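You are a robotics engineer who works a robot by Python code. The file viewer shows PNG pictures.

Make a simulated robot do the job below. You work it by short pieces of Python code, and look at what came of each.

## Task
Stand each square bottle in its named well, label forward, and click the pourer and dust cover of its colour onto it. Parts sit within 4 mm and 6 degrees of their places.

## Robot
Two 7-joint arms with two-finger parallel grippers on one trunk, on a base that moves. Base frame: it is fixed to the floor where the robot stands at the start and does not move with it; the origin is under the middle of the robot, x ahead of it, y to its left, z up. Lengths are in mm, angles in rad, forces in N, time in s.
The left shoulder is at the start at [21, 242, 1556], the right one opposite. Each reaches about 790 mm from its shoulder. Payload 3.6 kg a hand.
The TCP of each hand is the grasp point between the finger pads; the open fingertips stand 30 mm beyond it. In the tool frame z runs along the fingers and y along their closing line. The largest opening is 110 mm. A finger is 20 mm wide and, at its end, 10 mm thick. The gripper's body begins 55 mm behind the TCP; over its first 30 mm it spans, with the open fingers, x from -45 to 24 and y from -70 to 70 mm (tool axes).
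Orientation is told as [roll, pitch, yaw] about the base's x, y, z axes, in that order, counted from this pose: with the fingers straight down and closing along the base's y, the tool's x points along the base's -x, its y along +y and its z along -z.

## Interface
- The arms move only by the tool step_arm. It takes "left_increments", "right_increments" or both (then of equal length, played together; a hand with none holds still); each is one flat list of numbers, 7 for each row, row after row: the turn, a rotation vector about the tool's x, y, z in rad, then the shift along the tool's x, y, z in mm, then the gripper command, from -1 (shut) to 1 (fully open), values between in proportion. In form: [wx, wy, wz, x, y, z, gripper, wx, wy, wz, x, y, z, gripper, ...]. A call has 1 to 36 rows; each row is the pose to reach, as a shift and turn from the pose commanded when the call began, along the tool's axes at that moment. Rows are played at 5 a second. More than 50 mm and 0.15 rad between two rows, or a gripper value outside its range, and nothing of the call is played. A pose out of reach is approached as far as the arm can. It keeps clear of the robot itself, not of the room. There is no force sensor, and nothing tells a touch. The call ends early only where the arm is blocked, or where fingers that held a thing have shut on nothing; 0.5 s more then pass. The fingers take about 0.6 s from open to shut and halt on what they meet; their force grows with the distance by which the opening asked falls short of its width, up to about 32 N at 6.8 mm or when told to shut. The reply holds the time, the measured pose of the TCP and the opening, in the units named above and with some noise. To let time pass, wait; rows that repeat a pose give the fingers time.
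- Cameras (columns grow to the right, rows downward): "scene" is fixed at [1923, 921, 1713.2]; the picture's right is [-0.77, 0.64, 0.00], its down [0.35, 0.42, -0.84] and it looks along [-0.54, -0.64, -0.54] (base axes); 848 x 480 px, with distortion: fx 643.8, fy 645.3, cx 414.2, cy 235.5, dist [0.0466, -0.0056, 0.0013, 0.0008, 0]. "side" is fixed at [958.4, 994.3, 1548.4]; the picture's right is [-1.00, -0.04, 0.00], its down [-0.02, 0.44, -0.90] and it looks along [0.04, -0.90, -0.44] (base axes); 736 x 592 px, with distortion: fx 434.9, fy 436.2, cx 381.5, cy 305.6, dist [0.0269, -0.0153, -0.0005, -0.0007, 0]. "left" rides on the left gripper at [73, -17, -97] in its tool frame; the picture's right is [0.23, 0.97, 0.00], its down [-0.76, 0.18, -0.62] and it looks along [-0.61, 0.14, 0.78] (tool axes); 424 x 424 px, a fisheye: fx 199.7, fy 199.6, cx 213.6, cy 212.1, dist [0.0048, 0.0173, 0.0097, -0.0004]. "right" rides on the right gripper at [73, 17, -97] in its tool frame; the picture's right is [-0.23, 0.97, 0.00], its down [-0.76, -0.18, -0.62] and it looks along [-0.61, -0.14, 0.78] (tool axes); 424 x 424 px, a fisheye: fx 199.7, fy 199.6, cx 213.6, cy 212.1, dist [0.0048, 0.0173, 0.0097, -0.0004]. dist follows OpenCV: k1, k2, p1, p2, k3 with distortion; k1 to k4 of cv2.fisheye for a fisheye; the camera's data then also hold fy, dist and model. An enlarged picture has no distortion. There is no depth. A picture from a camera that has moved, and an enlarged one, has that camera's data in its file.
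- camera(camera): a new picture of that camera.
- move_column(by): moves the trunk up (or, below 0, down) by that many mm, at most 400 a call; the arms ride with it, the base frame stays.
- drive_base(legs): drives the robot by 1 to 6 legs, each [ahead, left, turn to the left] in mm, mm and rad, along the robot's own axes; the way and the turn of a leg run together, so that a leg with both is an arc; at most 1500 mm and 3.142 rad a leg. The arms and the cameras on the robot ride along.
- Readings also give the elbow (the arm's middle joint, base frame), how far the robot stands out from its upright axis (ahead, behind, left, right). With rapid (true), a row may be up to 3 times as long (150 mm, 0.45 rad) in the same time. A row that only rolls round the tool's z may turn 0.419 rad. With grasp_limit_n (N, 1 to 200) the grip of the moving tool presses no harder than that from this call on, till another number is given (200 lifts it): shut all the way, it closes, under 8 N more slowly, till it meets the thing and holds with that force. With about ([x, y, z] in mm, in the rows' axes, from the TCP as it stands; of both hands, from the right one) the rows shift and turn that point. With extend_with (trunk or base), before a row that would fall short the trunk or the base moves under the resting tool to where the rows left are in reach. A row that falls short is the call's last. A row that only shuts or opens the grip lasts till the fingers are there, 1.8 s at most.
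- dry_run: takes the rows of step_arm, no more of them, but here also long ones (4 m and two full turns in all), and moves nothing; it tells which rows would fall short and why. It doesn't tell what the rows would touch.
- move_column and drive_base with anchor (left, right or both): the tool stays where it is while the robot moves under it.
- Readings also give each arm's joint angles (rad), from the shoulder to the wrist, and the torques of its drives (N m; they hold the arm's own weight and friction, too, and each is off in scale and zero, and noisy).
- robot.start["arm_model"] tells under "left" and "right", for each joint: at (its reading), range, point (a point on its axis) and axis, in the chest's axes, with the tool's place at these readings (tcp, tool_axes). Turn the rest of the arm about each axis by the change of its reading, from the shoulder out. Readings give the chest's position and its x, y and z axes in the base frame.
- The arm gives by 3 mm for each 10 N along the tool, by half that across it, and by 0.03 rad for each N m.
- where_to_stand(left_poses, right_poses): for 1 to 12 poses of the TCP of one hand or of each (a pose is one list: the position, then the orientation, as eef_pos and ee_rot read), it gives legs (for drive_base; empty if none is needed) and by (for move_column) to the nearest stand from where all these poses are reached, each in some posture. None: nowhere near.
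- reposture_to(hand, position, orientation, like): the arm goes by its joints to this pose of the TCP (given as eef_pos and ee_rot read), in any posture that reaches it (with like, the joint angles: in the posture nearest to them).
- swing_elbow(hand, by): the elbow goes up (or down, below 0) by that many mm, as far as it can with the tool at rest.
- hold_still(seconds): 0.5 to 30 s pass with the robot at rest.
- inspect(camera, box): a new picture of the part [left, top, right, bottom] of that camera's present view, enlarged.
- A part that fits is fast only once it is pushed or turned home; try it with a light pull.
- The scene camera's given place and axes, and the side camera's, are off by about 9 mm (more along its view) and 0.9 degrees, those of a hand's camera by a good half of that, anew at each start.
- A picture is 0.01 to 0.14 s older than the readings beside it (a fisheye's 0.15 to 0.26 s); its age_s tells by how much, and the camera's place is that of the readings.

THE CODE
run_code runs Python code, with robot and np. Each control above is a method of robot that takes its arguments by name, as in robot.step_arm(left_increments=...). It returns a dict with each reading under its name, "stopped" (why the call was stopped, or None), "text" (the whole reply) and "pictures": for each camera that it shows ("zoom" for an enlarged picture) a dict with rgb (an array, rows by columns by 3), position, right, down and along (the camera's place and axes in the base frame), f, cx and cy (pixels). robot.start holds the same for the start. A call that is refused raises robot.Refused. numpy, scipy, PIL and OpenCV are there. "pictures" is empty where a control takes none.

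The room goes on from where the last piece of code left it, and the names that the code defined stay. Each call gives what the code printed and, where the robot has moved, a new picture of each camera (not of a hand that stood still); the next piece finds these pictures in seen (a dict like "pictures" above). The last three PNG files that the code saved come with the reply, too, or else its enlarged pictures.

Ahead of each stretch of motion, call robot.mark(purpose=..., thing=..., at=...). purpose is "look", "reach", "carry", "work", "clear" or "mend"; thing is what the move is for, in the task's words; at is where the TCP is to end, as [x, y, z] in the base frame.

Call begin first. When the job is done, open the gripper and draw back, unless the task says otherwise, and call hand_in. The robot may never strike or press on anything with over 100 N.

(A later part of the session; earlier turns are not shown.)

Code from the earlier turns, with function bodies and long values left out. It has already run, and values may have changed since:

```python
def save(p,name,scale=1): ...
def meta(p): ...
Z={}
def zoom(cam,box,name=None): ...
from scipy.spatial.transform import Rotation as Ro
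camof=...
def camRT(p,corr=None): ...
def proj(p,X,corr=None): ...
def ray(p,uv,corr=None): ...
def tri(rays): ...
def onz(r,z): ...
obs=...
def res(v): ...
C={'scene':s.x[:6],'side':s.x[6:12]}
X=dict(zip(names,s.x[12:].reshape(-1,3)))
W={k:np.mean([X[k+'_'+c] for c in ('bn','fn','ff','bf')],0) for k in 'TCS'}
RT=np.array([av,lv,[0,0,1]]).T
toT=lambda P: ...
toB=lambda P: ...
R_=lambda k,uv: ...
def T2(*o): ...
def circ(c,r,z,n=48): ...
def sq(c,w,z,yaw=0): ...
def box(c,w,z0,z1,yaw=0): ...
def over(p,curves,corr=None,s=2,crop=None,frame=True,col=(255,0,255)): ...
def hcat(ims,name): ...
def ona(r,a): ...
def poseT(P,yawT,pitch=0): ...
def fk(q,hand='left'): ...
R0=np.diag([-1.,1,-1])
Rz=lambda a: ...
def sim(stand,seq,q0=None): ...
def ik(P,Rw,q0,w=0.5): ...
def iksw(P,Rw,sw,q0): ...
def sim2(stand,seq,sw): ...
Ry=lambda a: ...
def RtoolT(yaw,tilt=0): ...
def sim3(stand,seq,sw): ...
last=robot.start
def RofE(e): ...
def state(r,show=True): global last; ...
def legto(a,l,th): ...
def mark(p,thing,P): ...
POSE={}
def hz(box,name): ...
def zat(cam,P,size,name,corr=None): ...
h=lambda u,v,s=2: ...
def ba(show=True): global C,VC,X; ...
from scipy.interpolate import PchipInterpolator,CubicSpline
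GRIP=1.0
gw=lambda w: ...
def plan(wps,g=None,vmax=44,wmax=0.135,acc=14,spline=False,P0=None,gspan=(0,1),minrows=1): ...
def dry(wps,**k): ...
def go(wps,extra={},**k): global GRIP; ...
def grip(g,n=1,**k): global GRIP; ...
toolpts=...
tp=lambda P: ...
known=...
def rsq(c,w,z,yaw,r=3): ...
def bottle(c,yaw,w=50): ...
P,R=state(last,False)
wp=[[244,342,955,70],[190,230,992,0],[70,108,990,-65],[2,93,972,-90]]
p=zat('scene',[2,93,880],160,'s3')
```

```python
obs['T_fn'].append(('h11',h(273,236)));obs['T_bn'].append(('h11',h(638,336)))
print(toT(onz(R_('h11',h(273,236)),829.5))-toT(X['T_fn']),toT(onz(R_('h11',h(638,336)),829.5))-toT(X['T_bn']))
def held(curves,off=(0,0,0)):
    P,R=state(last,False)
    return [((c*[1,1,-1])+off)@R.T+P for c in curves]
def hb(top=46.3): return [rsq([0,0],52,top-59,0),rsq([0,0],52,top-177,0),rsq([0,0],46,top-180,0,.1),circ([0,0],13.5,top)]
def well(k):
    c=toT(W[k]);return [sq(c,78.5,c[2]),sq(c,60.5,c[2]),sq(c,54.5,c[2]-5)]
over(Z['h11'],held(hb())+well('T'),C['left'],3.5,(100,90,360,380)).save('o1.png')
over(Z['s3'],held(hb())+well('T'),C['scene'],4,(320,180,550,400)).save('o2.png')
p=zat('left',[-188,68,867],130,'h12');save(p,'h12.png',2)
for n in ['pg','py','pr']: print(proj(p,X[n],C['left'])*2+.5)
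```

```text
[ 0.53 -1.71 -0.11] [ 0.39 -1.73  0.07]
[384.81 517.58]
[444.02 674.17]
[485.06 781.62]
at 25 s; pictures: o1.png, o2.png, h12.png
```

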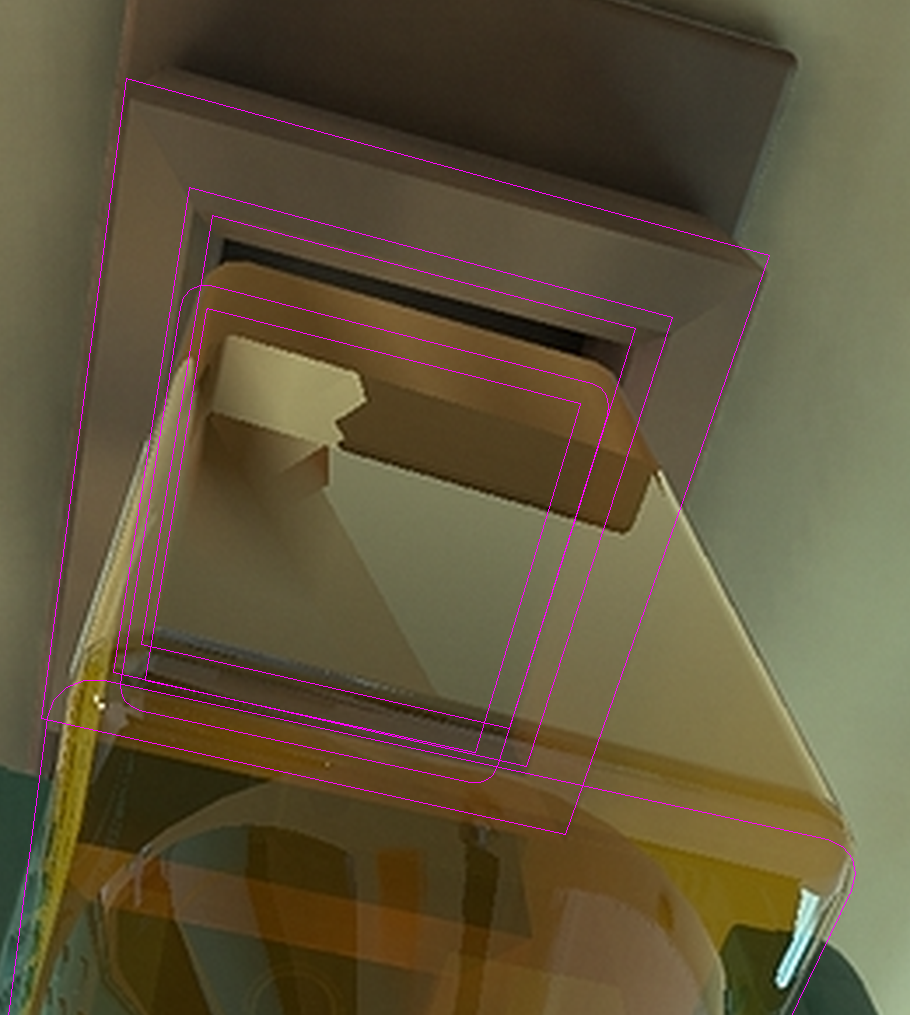

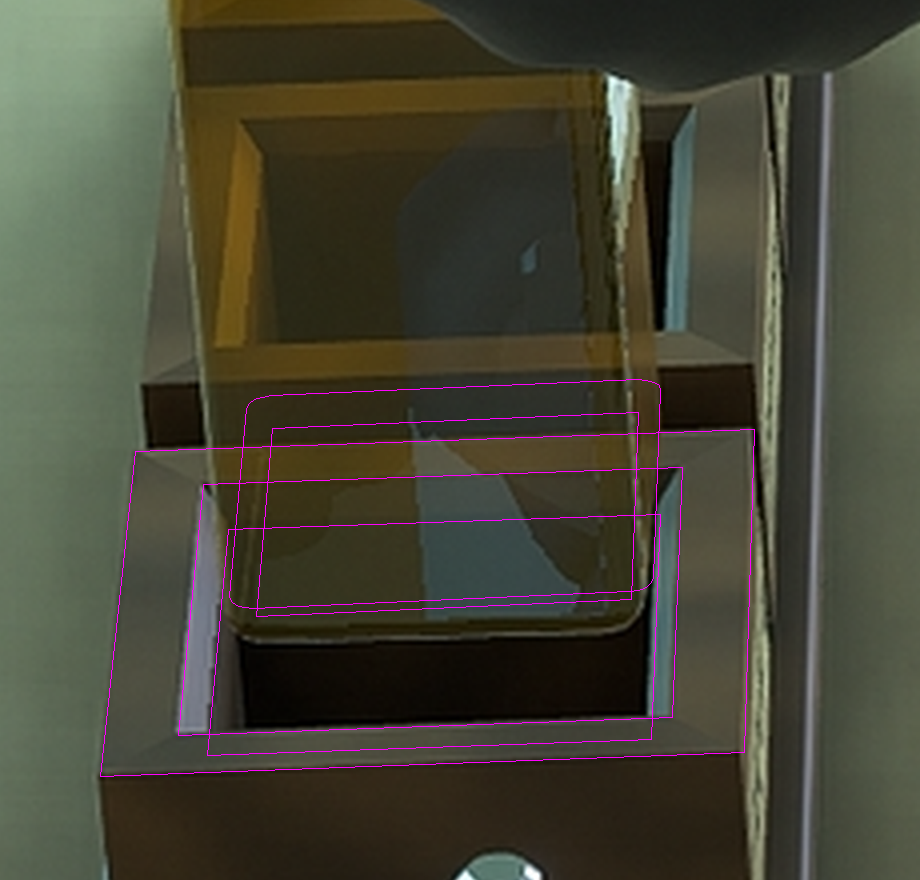

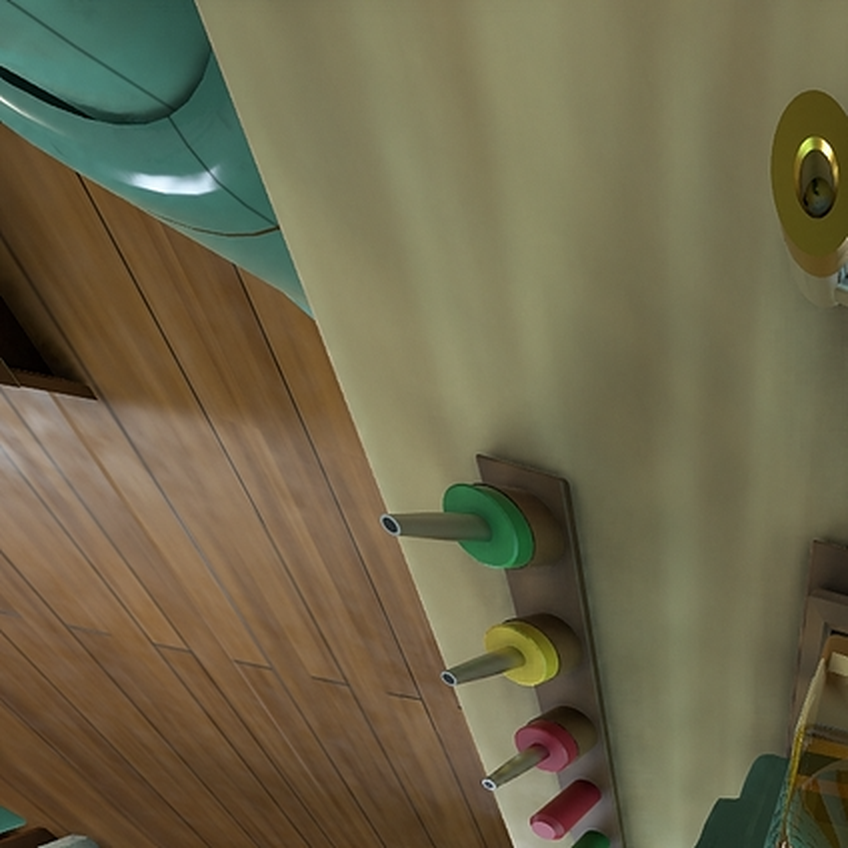

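```python
for n,k,uv in [('pg','h12',(390.5,525)),('py','h12',(449.5,678)),('pr','h12',(489,784.5)),('nut3','h12',(816,177))]: obs[n].append((k,h(*uv)))
ba()
P,R=state(last,False)
def held_in(k,curves,off):
    P=toT(POSE[k][0]);R=RT.T@POSE[k][1]
    return [((c*[1,1,-1])+off)@R.T+P for c in curves]
over(Z['h11'],held(hb(),(1.5,0,0))+well('T'),C['left'],3.5,(100,90,360,380)).save('o1.png')
over(Z['h10'],held_in('h10',hb(),(1.5,0,0)),C['left'],2).save('o2.png')
over(Z['s2'],held_in('h10',hb(),(1.5,0,0)),C['scene'],3,(300,120,540,440)).save('o3.png')
```

```text
cost 41.59066527807757 n 253 max 2.719643897106986
scene [-0.03 -0.04 -0.33] [-10.45  -2.09  -0.06]
side [ 0.1   0.14 -0.77] [ 4.15  3.25 -0.53]
left [ 0.12 -0.2   0.12] [-2.6  -2.15 13.7 ]
 view [-0.02  0.06 -0.01] [ 0.47  0.1  -0.44]
 view [-0.06 -0.06 -0.02] [-0.89 -0.01  0.07]
 view [ 0.06 -0.03  0.02] [ 0.05 -0.46 -0.44]
 view [0.1  0.   0.01] [-0.01 -0.44 -0.52]
T [  2.1   92.37 829.24]
C [  1.86  -2.38 829.25]
S [  1.82 -97.3  829.18]
pg [-187.49  122.66  867.37]
py [-187.63   67.63  867.32]
pr [-187.78   12.62  867.2 ]
cr [-187.9   -37.16  840.44]
cg [-187.91  -85.06  840.35]
cy [-188.09 -132.96  840.28]
bR [182.67 783.71 959.32]
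bG [151.3  654.11 959.29]
bY [245.11 344.33 959.46]
nut1 [-156.34 -224.68  795.8 ]
nut2 [245.55 198.68 795.76]
nut3 [-47.7 231.3 854.4]
at 25 s; pictures: o1.png, o2.png, o3.png
```

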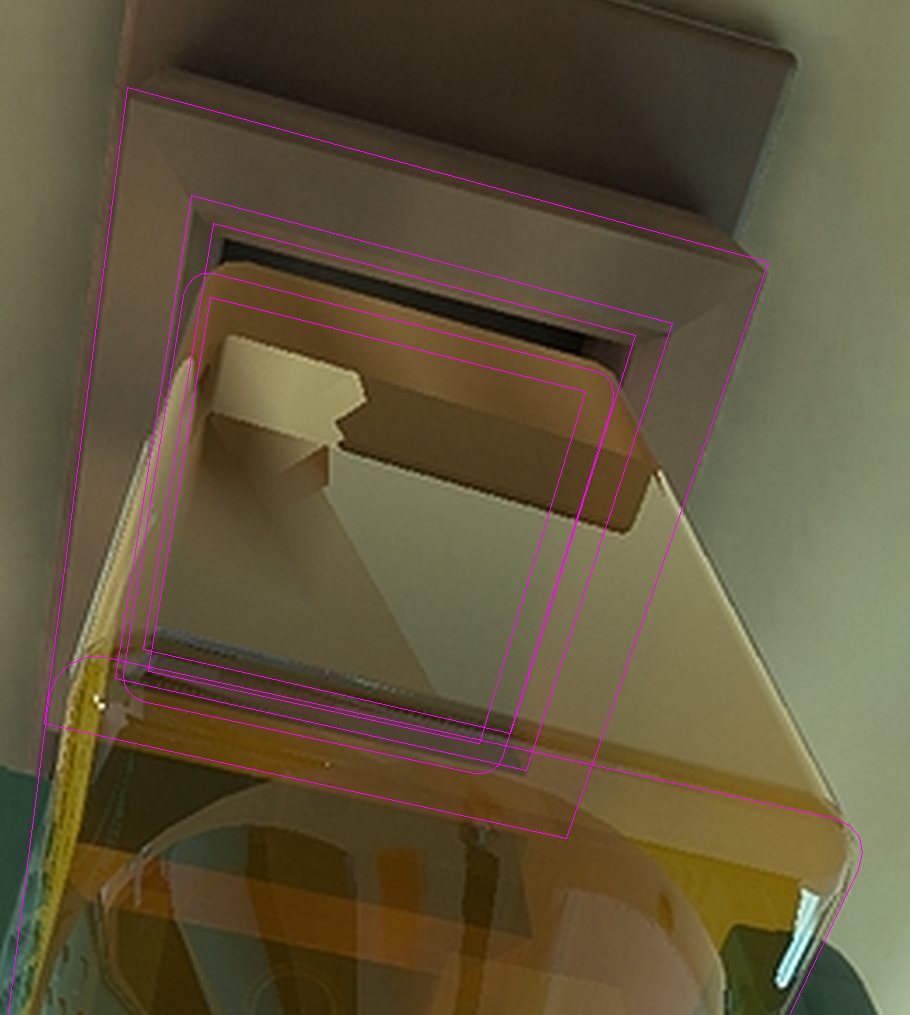

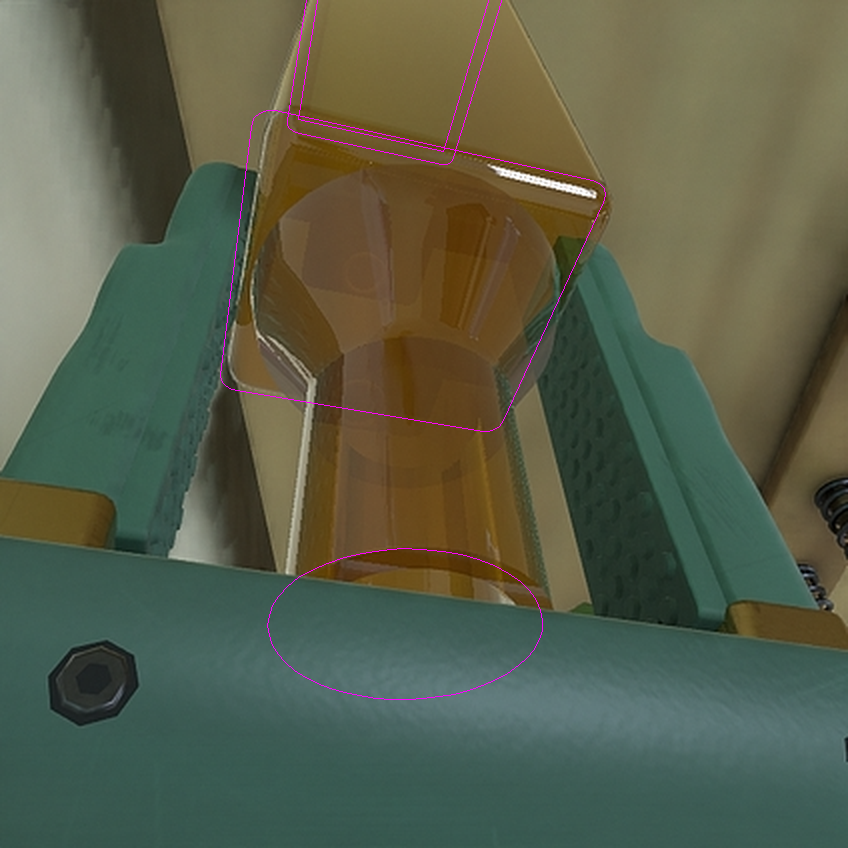

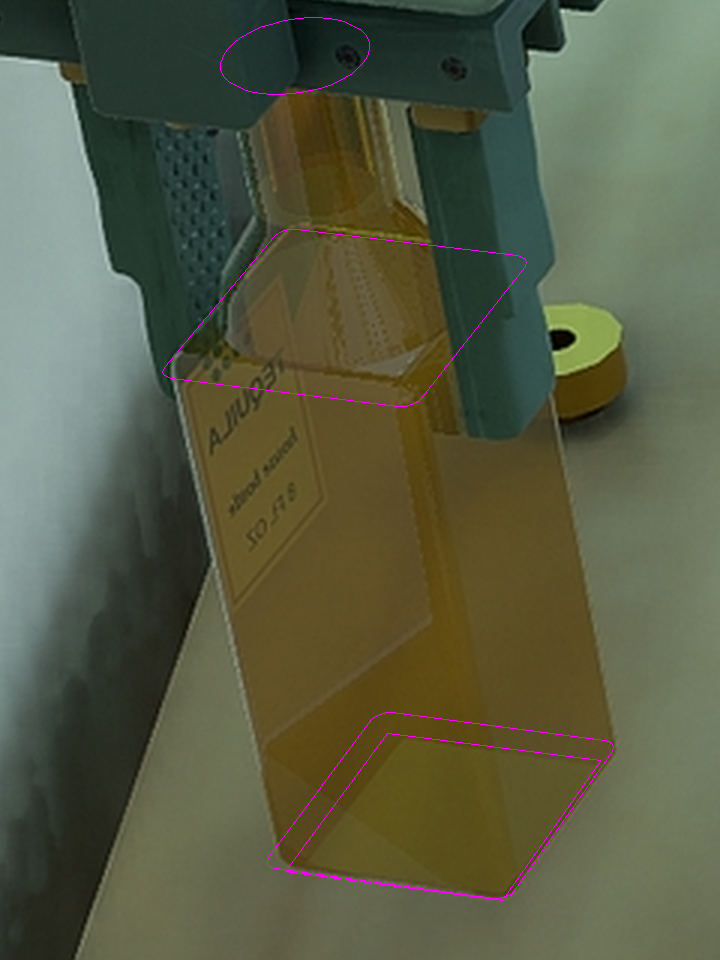

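```python
go([[1.3,88.9,964,-90],[1.3,88.9,919.3,-90]],vmax=12,acc=5)
p=zat('left',[2,93,850],140,'h13');over(p,held(hb(),(2.5,0.7,0))+well('T'),C['left'],2).save('o1.png')
p=zat('scene',[2,93,880],160,'s4');save(p,'s4.png')
```

```text
t 27.0 stop None | P [  2.38  90.11 922.1 ] rpy [ -0.11  -0.11 -89.79] w 51.7 
  q [ 0.2   0.37 -0.27  1.61  1.11 -2.08  0.55] tau [6.53 3.36 1.16 3.36 0.05 0.08 0.1 ] elbow [ -53.  375. 1105.] 
  base [-413.63  331.56] -65.38 chest z 1390.4
at 27 s; pictures: scene, left, side, o1.png, s4.png
```

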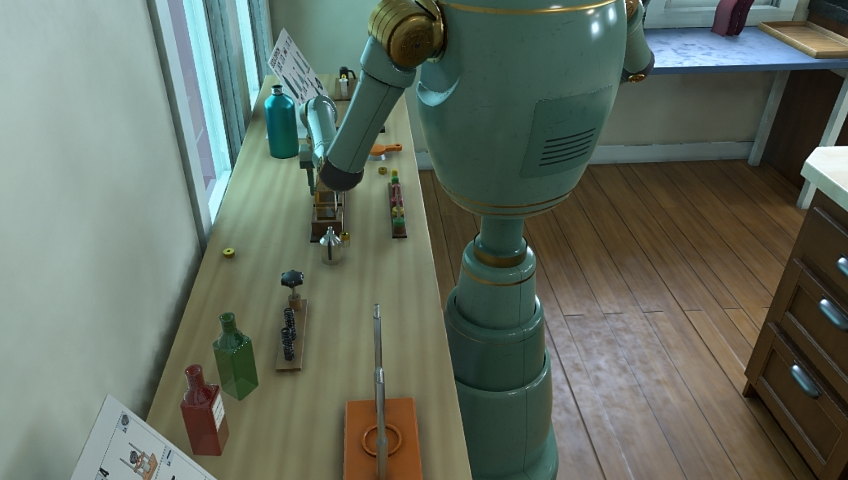

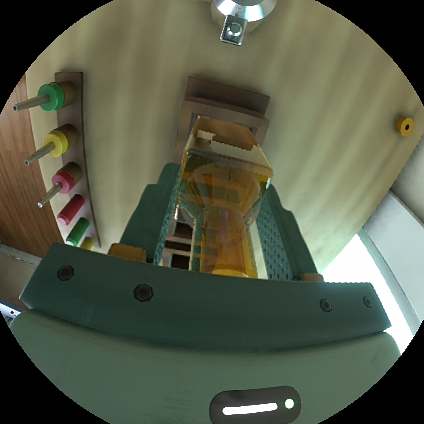

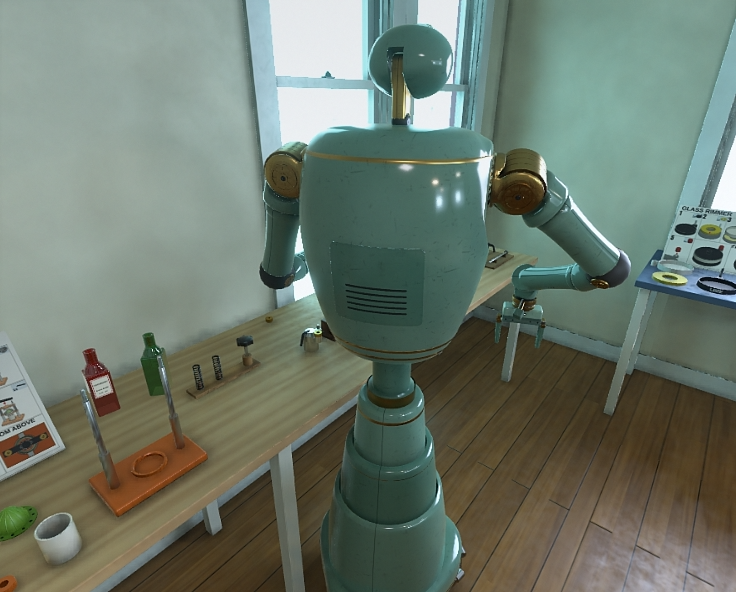

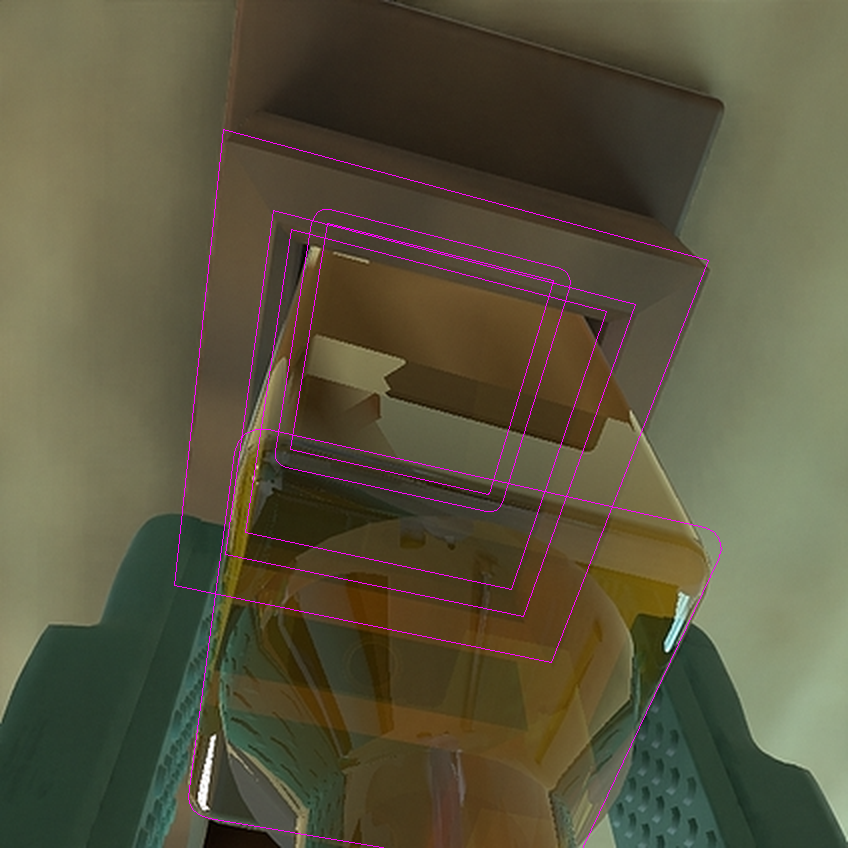

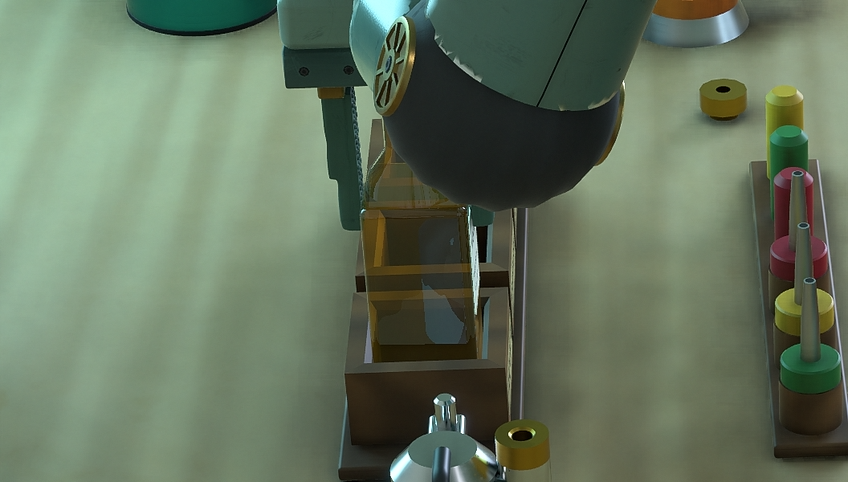

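```python
mark('clear','tequila bottle',[2,90,1012])
grip(gw(80))
mark('reach','syrup bottle',[151.3,654.1,913.5])
wp=[[2,90,975,-90],[8,96,1012,-87],[150,230,1014,-35],[205,440,1008,15],[151.3,654.1,1003,54.5]]
pts=dry(wp);print(pts[:8])
```

```text
t 28.0 stop None | P [  0.39  90.67 918.6 ] rpy [  0.29  -0.23 -89.9 ] w 79.5 
  q [ 0.2   0.37 -0.28  1.61  1.09 -2.06  0.54] tau [ 9.08  4.01  2.53  6.05 -0.04  0.06  0.18] elbow [ -57.  376. 1100.] 
  base [-413.57  331.48] -65.38 chest z 1390.2
24 rows
every row is in reach
[[   0.44   90.39  928.16  -89.95    0.17    0.21]
 [   0.98   90.05  951.38  -89.99    0.05    0.06]
 [   3.05   90.77  988.18  -89.6     0.      0.  ]
 [  15.09  102.27 1012.43  -84.08    0.      0.  ]
 [  37.12  119.31 1013.1   -76.53    0.      0.  ]
 [  60.63  137.23 1013.49  -68.98    0.      0.  ]
 [  83.92  155.94 1013.73  -61.43    0.      0.  ]
 [ 106.1   175.51 1013.88  -53.88    0.      0.  ]]
at 28 s; pictures: scene, left, side
```

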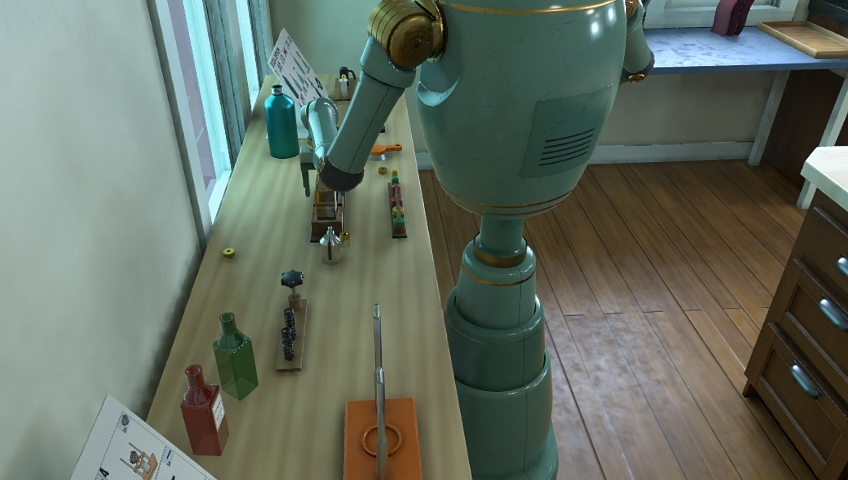

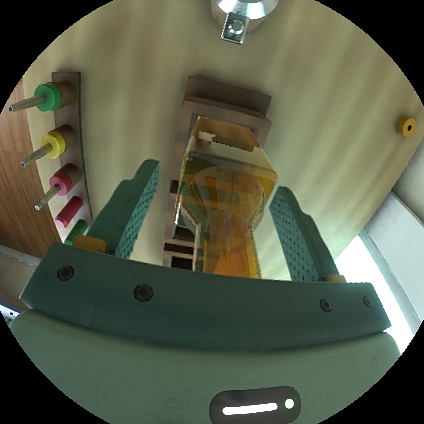

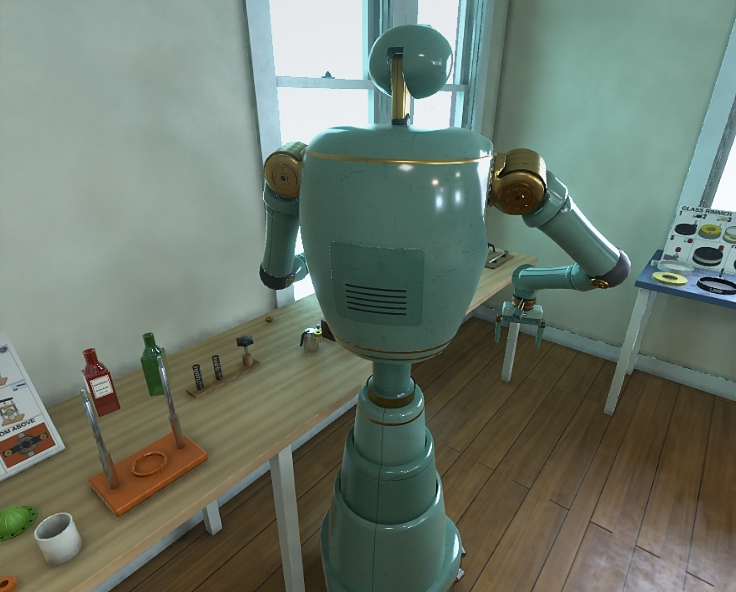

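```python
CMD=state(last,False)
def plan(wps,g=None,vmax=44,wmax=0.135,acc=14,gspan=(0,1),minrows=1):
    P,R=CMD
    e=np.degrees(Ro.from_matrix(R@R0).as_euler('xyz'))
    w=[np.r_[P,e[2],-e[1],e[0]]]+[np.r_[x,np.zeros(6-len(x))] for x in wps];w=np.array(w,float)
    w[0,3]+=360*np.round((w[1,3]-w[0,3])/360)
    def ds(a):
        d=np.diff(a,axis=0);return np.maximum(np.linalg.norm(d[:,:3],axis=1),np.radians(np.linalg.norm(d[:,3:],axis=1))*vmax/wmax)+1e-6
    s=np.r_[0,np.cumsum(ds(w))];f=PchipInterpolator(s,w)
    D=f(np.linspace(0,s[-1],600));sd=np.r_[0,np.cumsum(ds(D))];L=sd[-1]
    n=minrows
    while True:
        i=np.arange(n);v=np.minimum(vmax,acc*np.minimum(i+.7,n-i-.4))
        if v.sum()>=L: break
        n+=1
    si=np.cumsum(v)/v.sum()*L;rows=[];pts=[]
    g=GRIP if g is None else g
    for j,x in enumerate(si):
        c=np.array([np.interp(x,sd,D[:,k]) for k in range(6)]);pts.append(c)
        Rw=Ro.from_euler('xyz',np.radians([c[5],-c[4],c[3]])).as_matrix()@R0
        gg=g if (j+1)/n>gspan[0] else GRIP
        rows.append(list(Ro.from_matrix(R.T@Rw).as_rotvec())+list(R.T@(c[:3]-P))+[gg])
    return np.array(rows),np.array(pts)
def blend(k):
    global CMD
    Pm,Rm=state(last,False);P,R=CMD
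    print('  meas-cmd',Pm-P,np.degrees(Ro.from_matrix(Rm@R.T).as_rotvec()))
    CMD=(P+k*(Pm-P),Ro.from_rotvec(k*Ro.from_matrix(Rm@R.T).as_rotvec()).as_matrix()@R)
def go(wps,extra={},free=0.4,**k):
    global GRIP,CMD
    rows,pts=plan(wps,**k)
    r=robot.step_arm(left_increments=[float(x) for x in rows.ravel()],**extra);GRIP=rows[-1,6];state(r)
    P,R=CMD;CMD=(P+R@rows[-1,3:6],R@Ro.from_rotvec(rows[-1,:3]).as_matrix())
    if r['stopped']: print(r['text']);blend(1)
    else: blend(free)
    return r
go(wp)
p=zat('left',toT(X['bG'])-[0,0,35],130,'h14');over(p,bottle(toT(X['bG']),-35.5,51),C['left'],2.5).save('o1.png');save(p,'h14.png',2)
```

```text
t 33.3 stop None | P [ 154.41  653.07 1007.5 ] rpy [-0.06 -0.17 54.37] w 79.5 
  q [-0.72  0.37  1.36  1.59  1.53 -2.1   1.66] tau [-6.43  9.54  4.5   3.99 -0.04  0.15  0.15] elbow [-132.  630. 1177.] 
  base [-413.63  331.56] -65.38 chest z 1390.5
  meas-cmd [ 3.11 -1.03  4.5 ] [ 0.11 -0.15 -0.13]
at 33 s; pictures: scene, left, side, o1.png, h14.png
```

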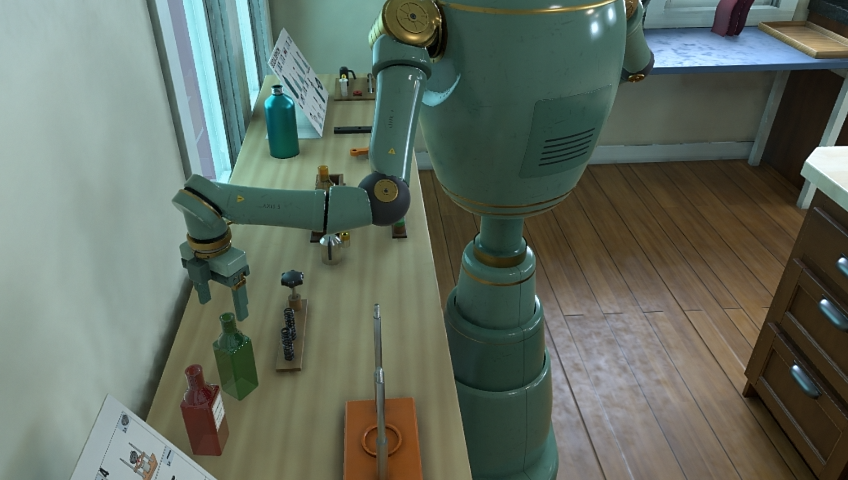

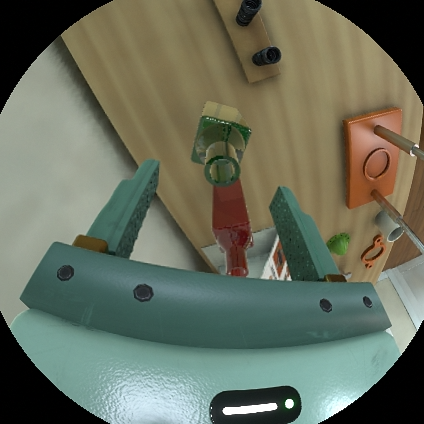

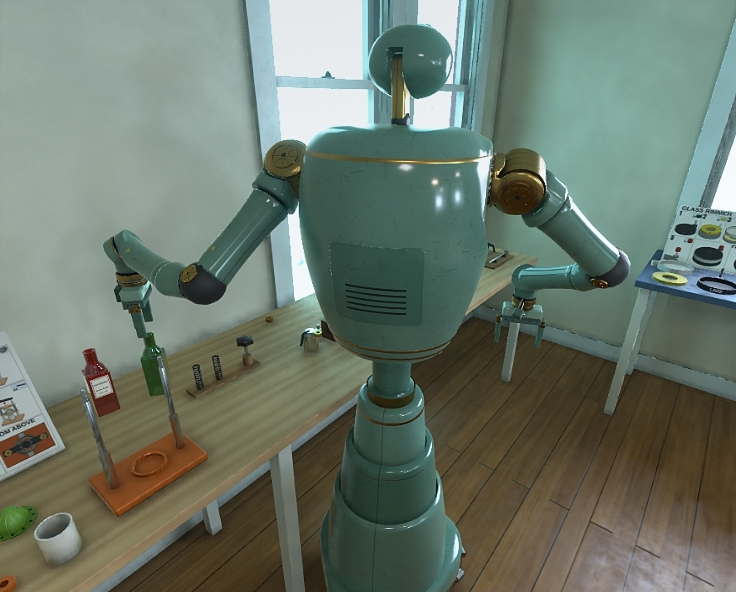

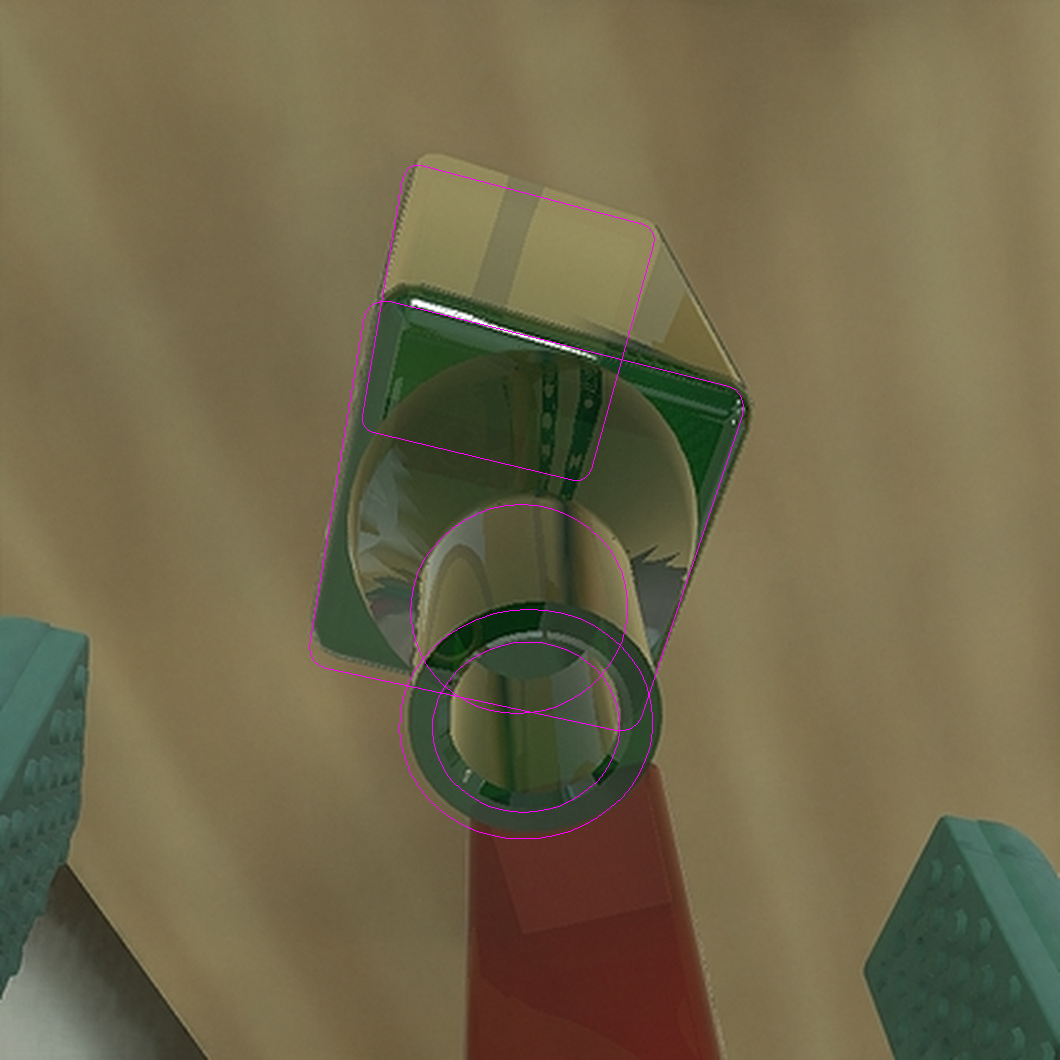

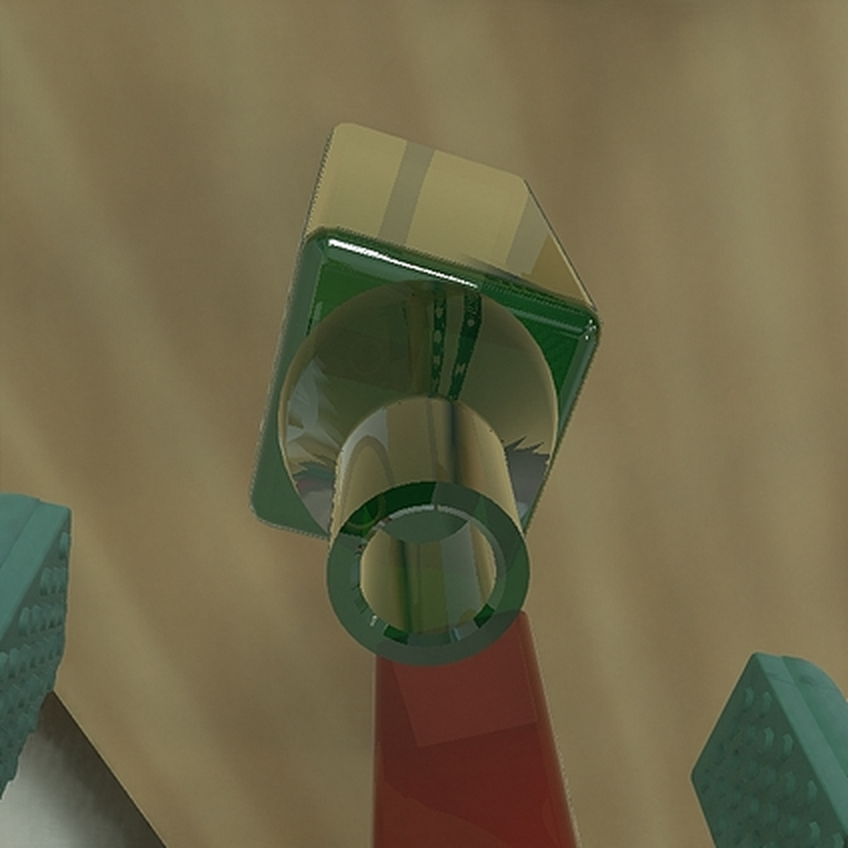

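```python
obs['bG'].append(('h14',h(428.5,573)))
g0=toT(onz(R_('h14',h(428.5,573)),959.4));print(g0)
CMD=(state(last,False)[0],CMD[1])
tg=g0[:2]-1.0*np.array([np.cos(.91),np.sin(.91)])
go([[*tg,913.5,52.3]])
P,R=state(last,False)
if np.linalg.norm(P-[*tg,913.5])<3: grip(-1)
p=zat('left',[*tg,880],170,'h15');over(p,held(hb(959.4-last['left_eef_pos'][2]),(1,0.7,0)),C['left'],2).save('o1.png')
wp=[[153,648,955,50],[195,480,985,15],[180,250,990,-30],[125,20,990,-70],[40,-85,982,-88],[1.8,-98.5,971,-90]]
print(dry(wp,wmax=.12))
```

```text
[149.72 652.89 959.4 ]
t 34.7 stop None | P [147.26 653.64 909.9 ] rpy [ 0.4  -0.23 52.02] w 79.5 
  q [-0.59  0.33  1.25  1.35  1.23 -1.77  1.34] tau [-6.05  9.86  3.8   5.13  0.01  0.08  0.16] elbow [-134.  600. 1154.] 
  base [-413.63  331.56] -65.38 chest z 1390.5
  meas-cmd [-1.84  1.54 -3.6 ] [ 0.43  0.18 -0.28]
26 rows
every row is in reach
[[149.13 652.47 921.56  51.9    0.07   0.12]
 [151.15 650.42 944.54  50.96   0.02   0.03]
 [160.26 633.34 965.29  45.97   0.     0.  ]
 [171.24 602.38 973.66  39.28   0.     0.  ]
 [180.81 569.14 978.59  32.59   0.     0.  ]
 [188.6  535.11 981.83  25.89   0.     0.  ]
 [193.82 501.05 984.02  19.2    0.     0.  ]
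 [194.94 467.68 985.5   12.51   0.     0.  ]
 [194.19 434.5  986.72   5.82   0.     0.  ]
 [192.69 401.09 987.78  -0.87   0.     0.  ]
 [190.53 367.33 988.65  -7.57   0.     0.  ]
 [187.84 333.1  989.32 -14.26   0.     0.  ]
 [184.71 298.27 989.77 -20.95   0.     0.  ]
 [181.27 262.72 989.98 -27.64   0.     0.  ]
 [177.26 226.23 990.   -34.34   0.     0.  ]
 [171.56 188.6  990.   -41.03   0.     0.  ]
 [164.11 150.15 990.   -47.72   0.     0.  ]
 [154.85 111.17 990.   -54.41   0.     0.  ]
 [143.6   71.96 990.   -61.1    0.     0.  ]
 [130.05  32.81 990.   -67.8    0.     0.  ]
 [112.39  -5.63 989.57 -74.45   0.     0.  ]
 [ 88.43 -41.03 987.71 -80.61   0.     0.  ]
 [ 58.93 -71.8  984.5  -85.87   0.     0.  ]
 [ 29.21 -90.12 979.67 -88.78   0.     0.  ]
 [  9.38 -96.68 973.46 -89.75   0.     0.  ]
 [  1.8  -98.5  971.   -90.     0.     0.  ]]
at 35 s; pictures: scene, left, side, o1.png
```

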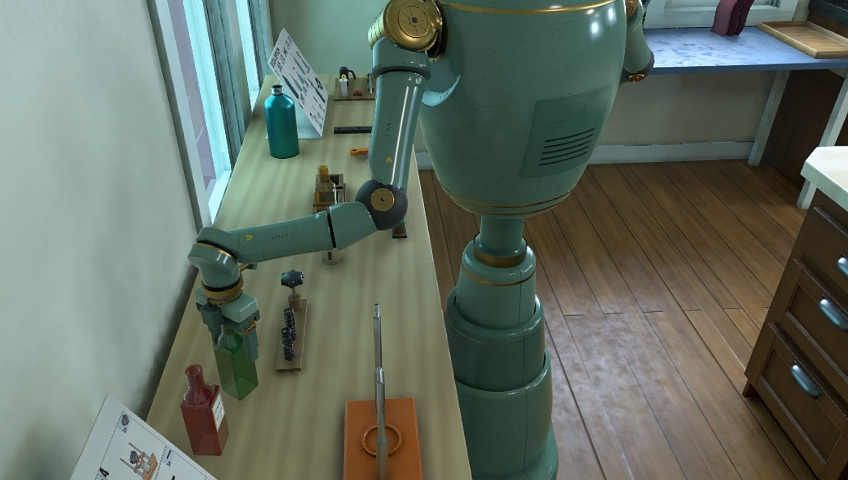

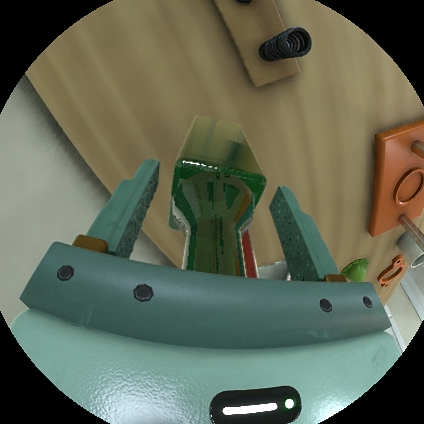

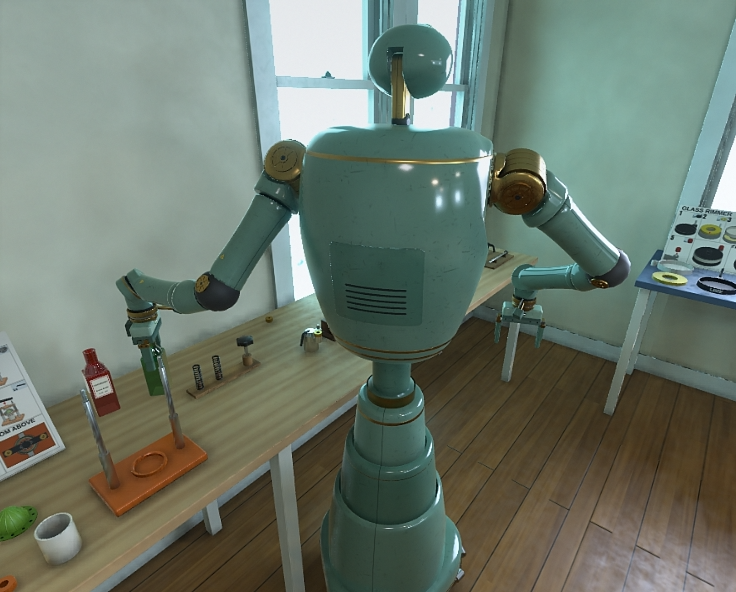

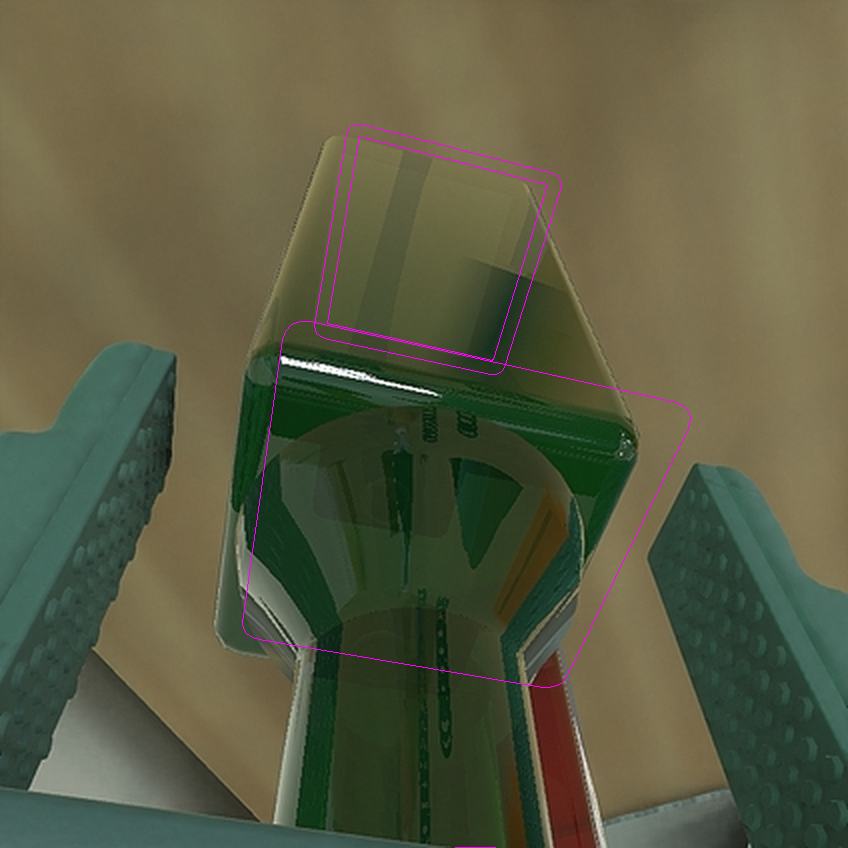

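```python
CMD=(state(last,False)[0],CMD[1])
go([[149.8,651.8,912,52.3]],g=gw(62),minrows=2,free=0)
grip(-1)
top_G=959.4-last['left_eef_pos'][2]
p=zat('left',[*tg,880],170,'h15');over(p,held(hb(top_G),(0,0.7,0)),C['left'],2).save('o1.png')
```

```text
t 35.5 stop None | P [149.79 652.49 912.  ] rpy [ 0.4  -0.34 52.02] w 61.7 
  q [-0.59  0.34  1.25  1.35  1.23 -1.78  1.35] tau [-5.34 10.3   3.96  4.48  0.01  0.14  0.14] elbow [-130.  599. 1151.] 
  base [-413.63  331.56] -65.38 chest z 1390.5
  meas-cmd [-0.01  0.69  0.  ] [ 0.52  0.11 -0.28]
t 36.5 stop None | P [150.14 651.14 912.8 ] rpy [ 0.    0.   52.36] w 51.4 
  q [-0.59  0.34  1.25  1.35  1.24 -1.79  1.35] tau [-5.89 10.16  3.9   4.74  0.08  0.04  0.13] elbow [-132.  599. 1153.] 
  base [-413.63  331.56] -65.38 chest z 1390.5
at 37 s; pictures: scene, left, side, o1.png
```

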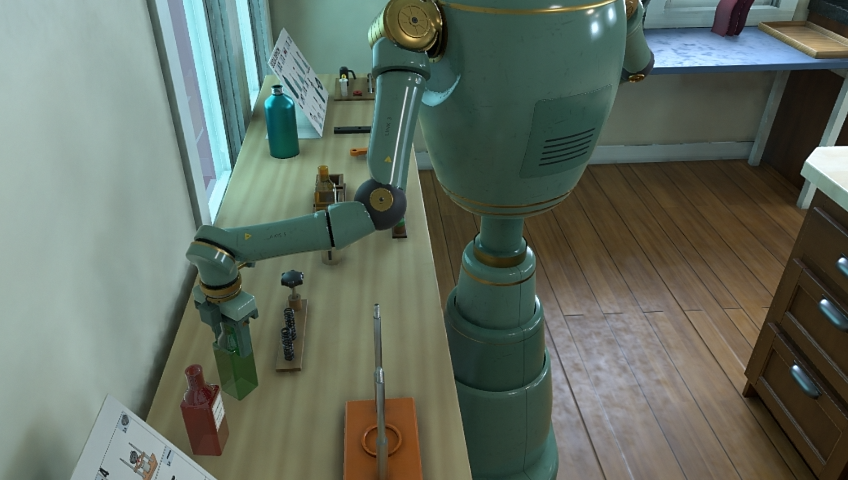

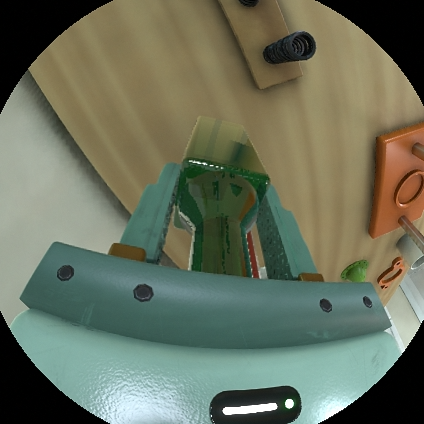

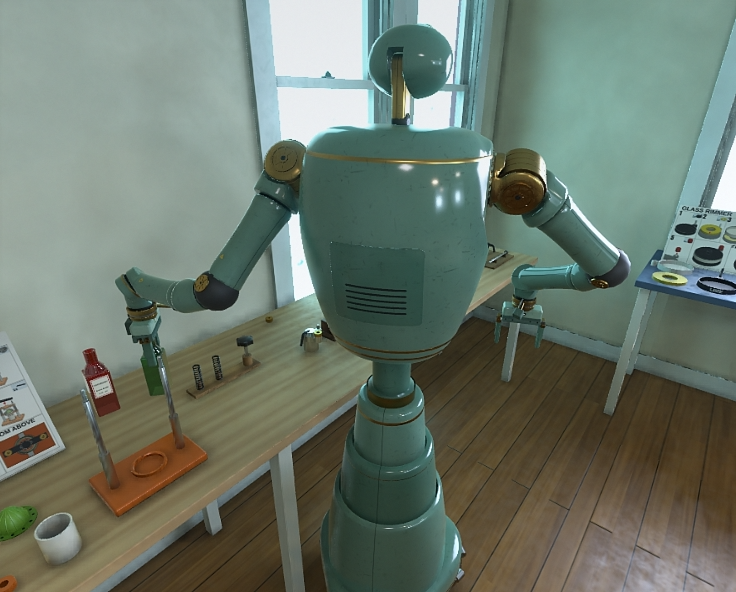

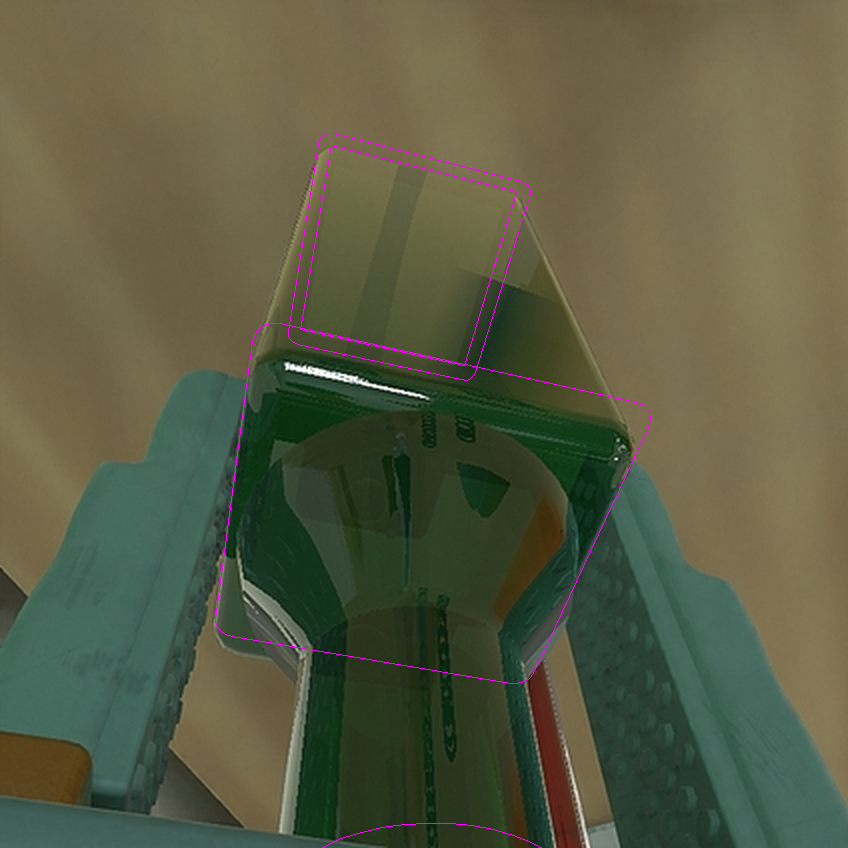

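```python
mark('carry','syrup bottle',[1.8,-95,921])
wp=[[153,648,955,50],[195,480,985,15],[180,250,990,-30],[130,20,990,-70],[40,-83,982,-88],[1.8,-95,971,-90]]
go(wp,wmax=.12)
p=zat('left',[2,-97,850],120,'h16');over(p,held(hb(top_G),(-3,0.3,0))[:2]+well('S'),C['left'],2.5).save('o1.png');save(p,'h16.png',2)
p=zat('scene',[2,-97,880],160,'s5');over(p,held(hb(top_G),(-3,0.3,0))[:2]+well('S'),C['scene'],1.5).save('o2.png')
```

```text
t 42.9 stop None | P [  1.59 -95.92 970.1 ] rpy [  0.23   0.34 -89.96] w 51.4 
  q [ 0.87  0.09 -0.47  0.74  0.98 -1.84  0.39] tau [18.57  0.38  1.69  6.69  0.11 -0.06  0.18] elbow [ -67.  184. 1203.] 
  base [-413.63  331.56] -65.38 chest z 1390.0
  meas-cmd [-0.21 -0.92 -0.9 ] [ 0.34 -0.23  0.04]
at 43 s; pictures: scene, left, side, o1.png, h16.png, o2.png
```

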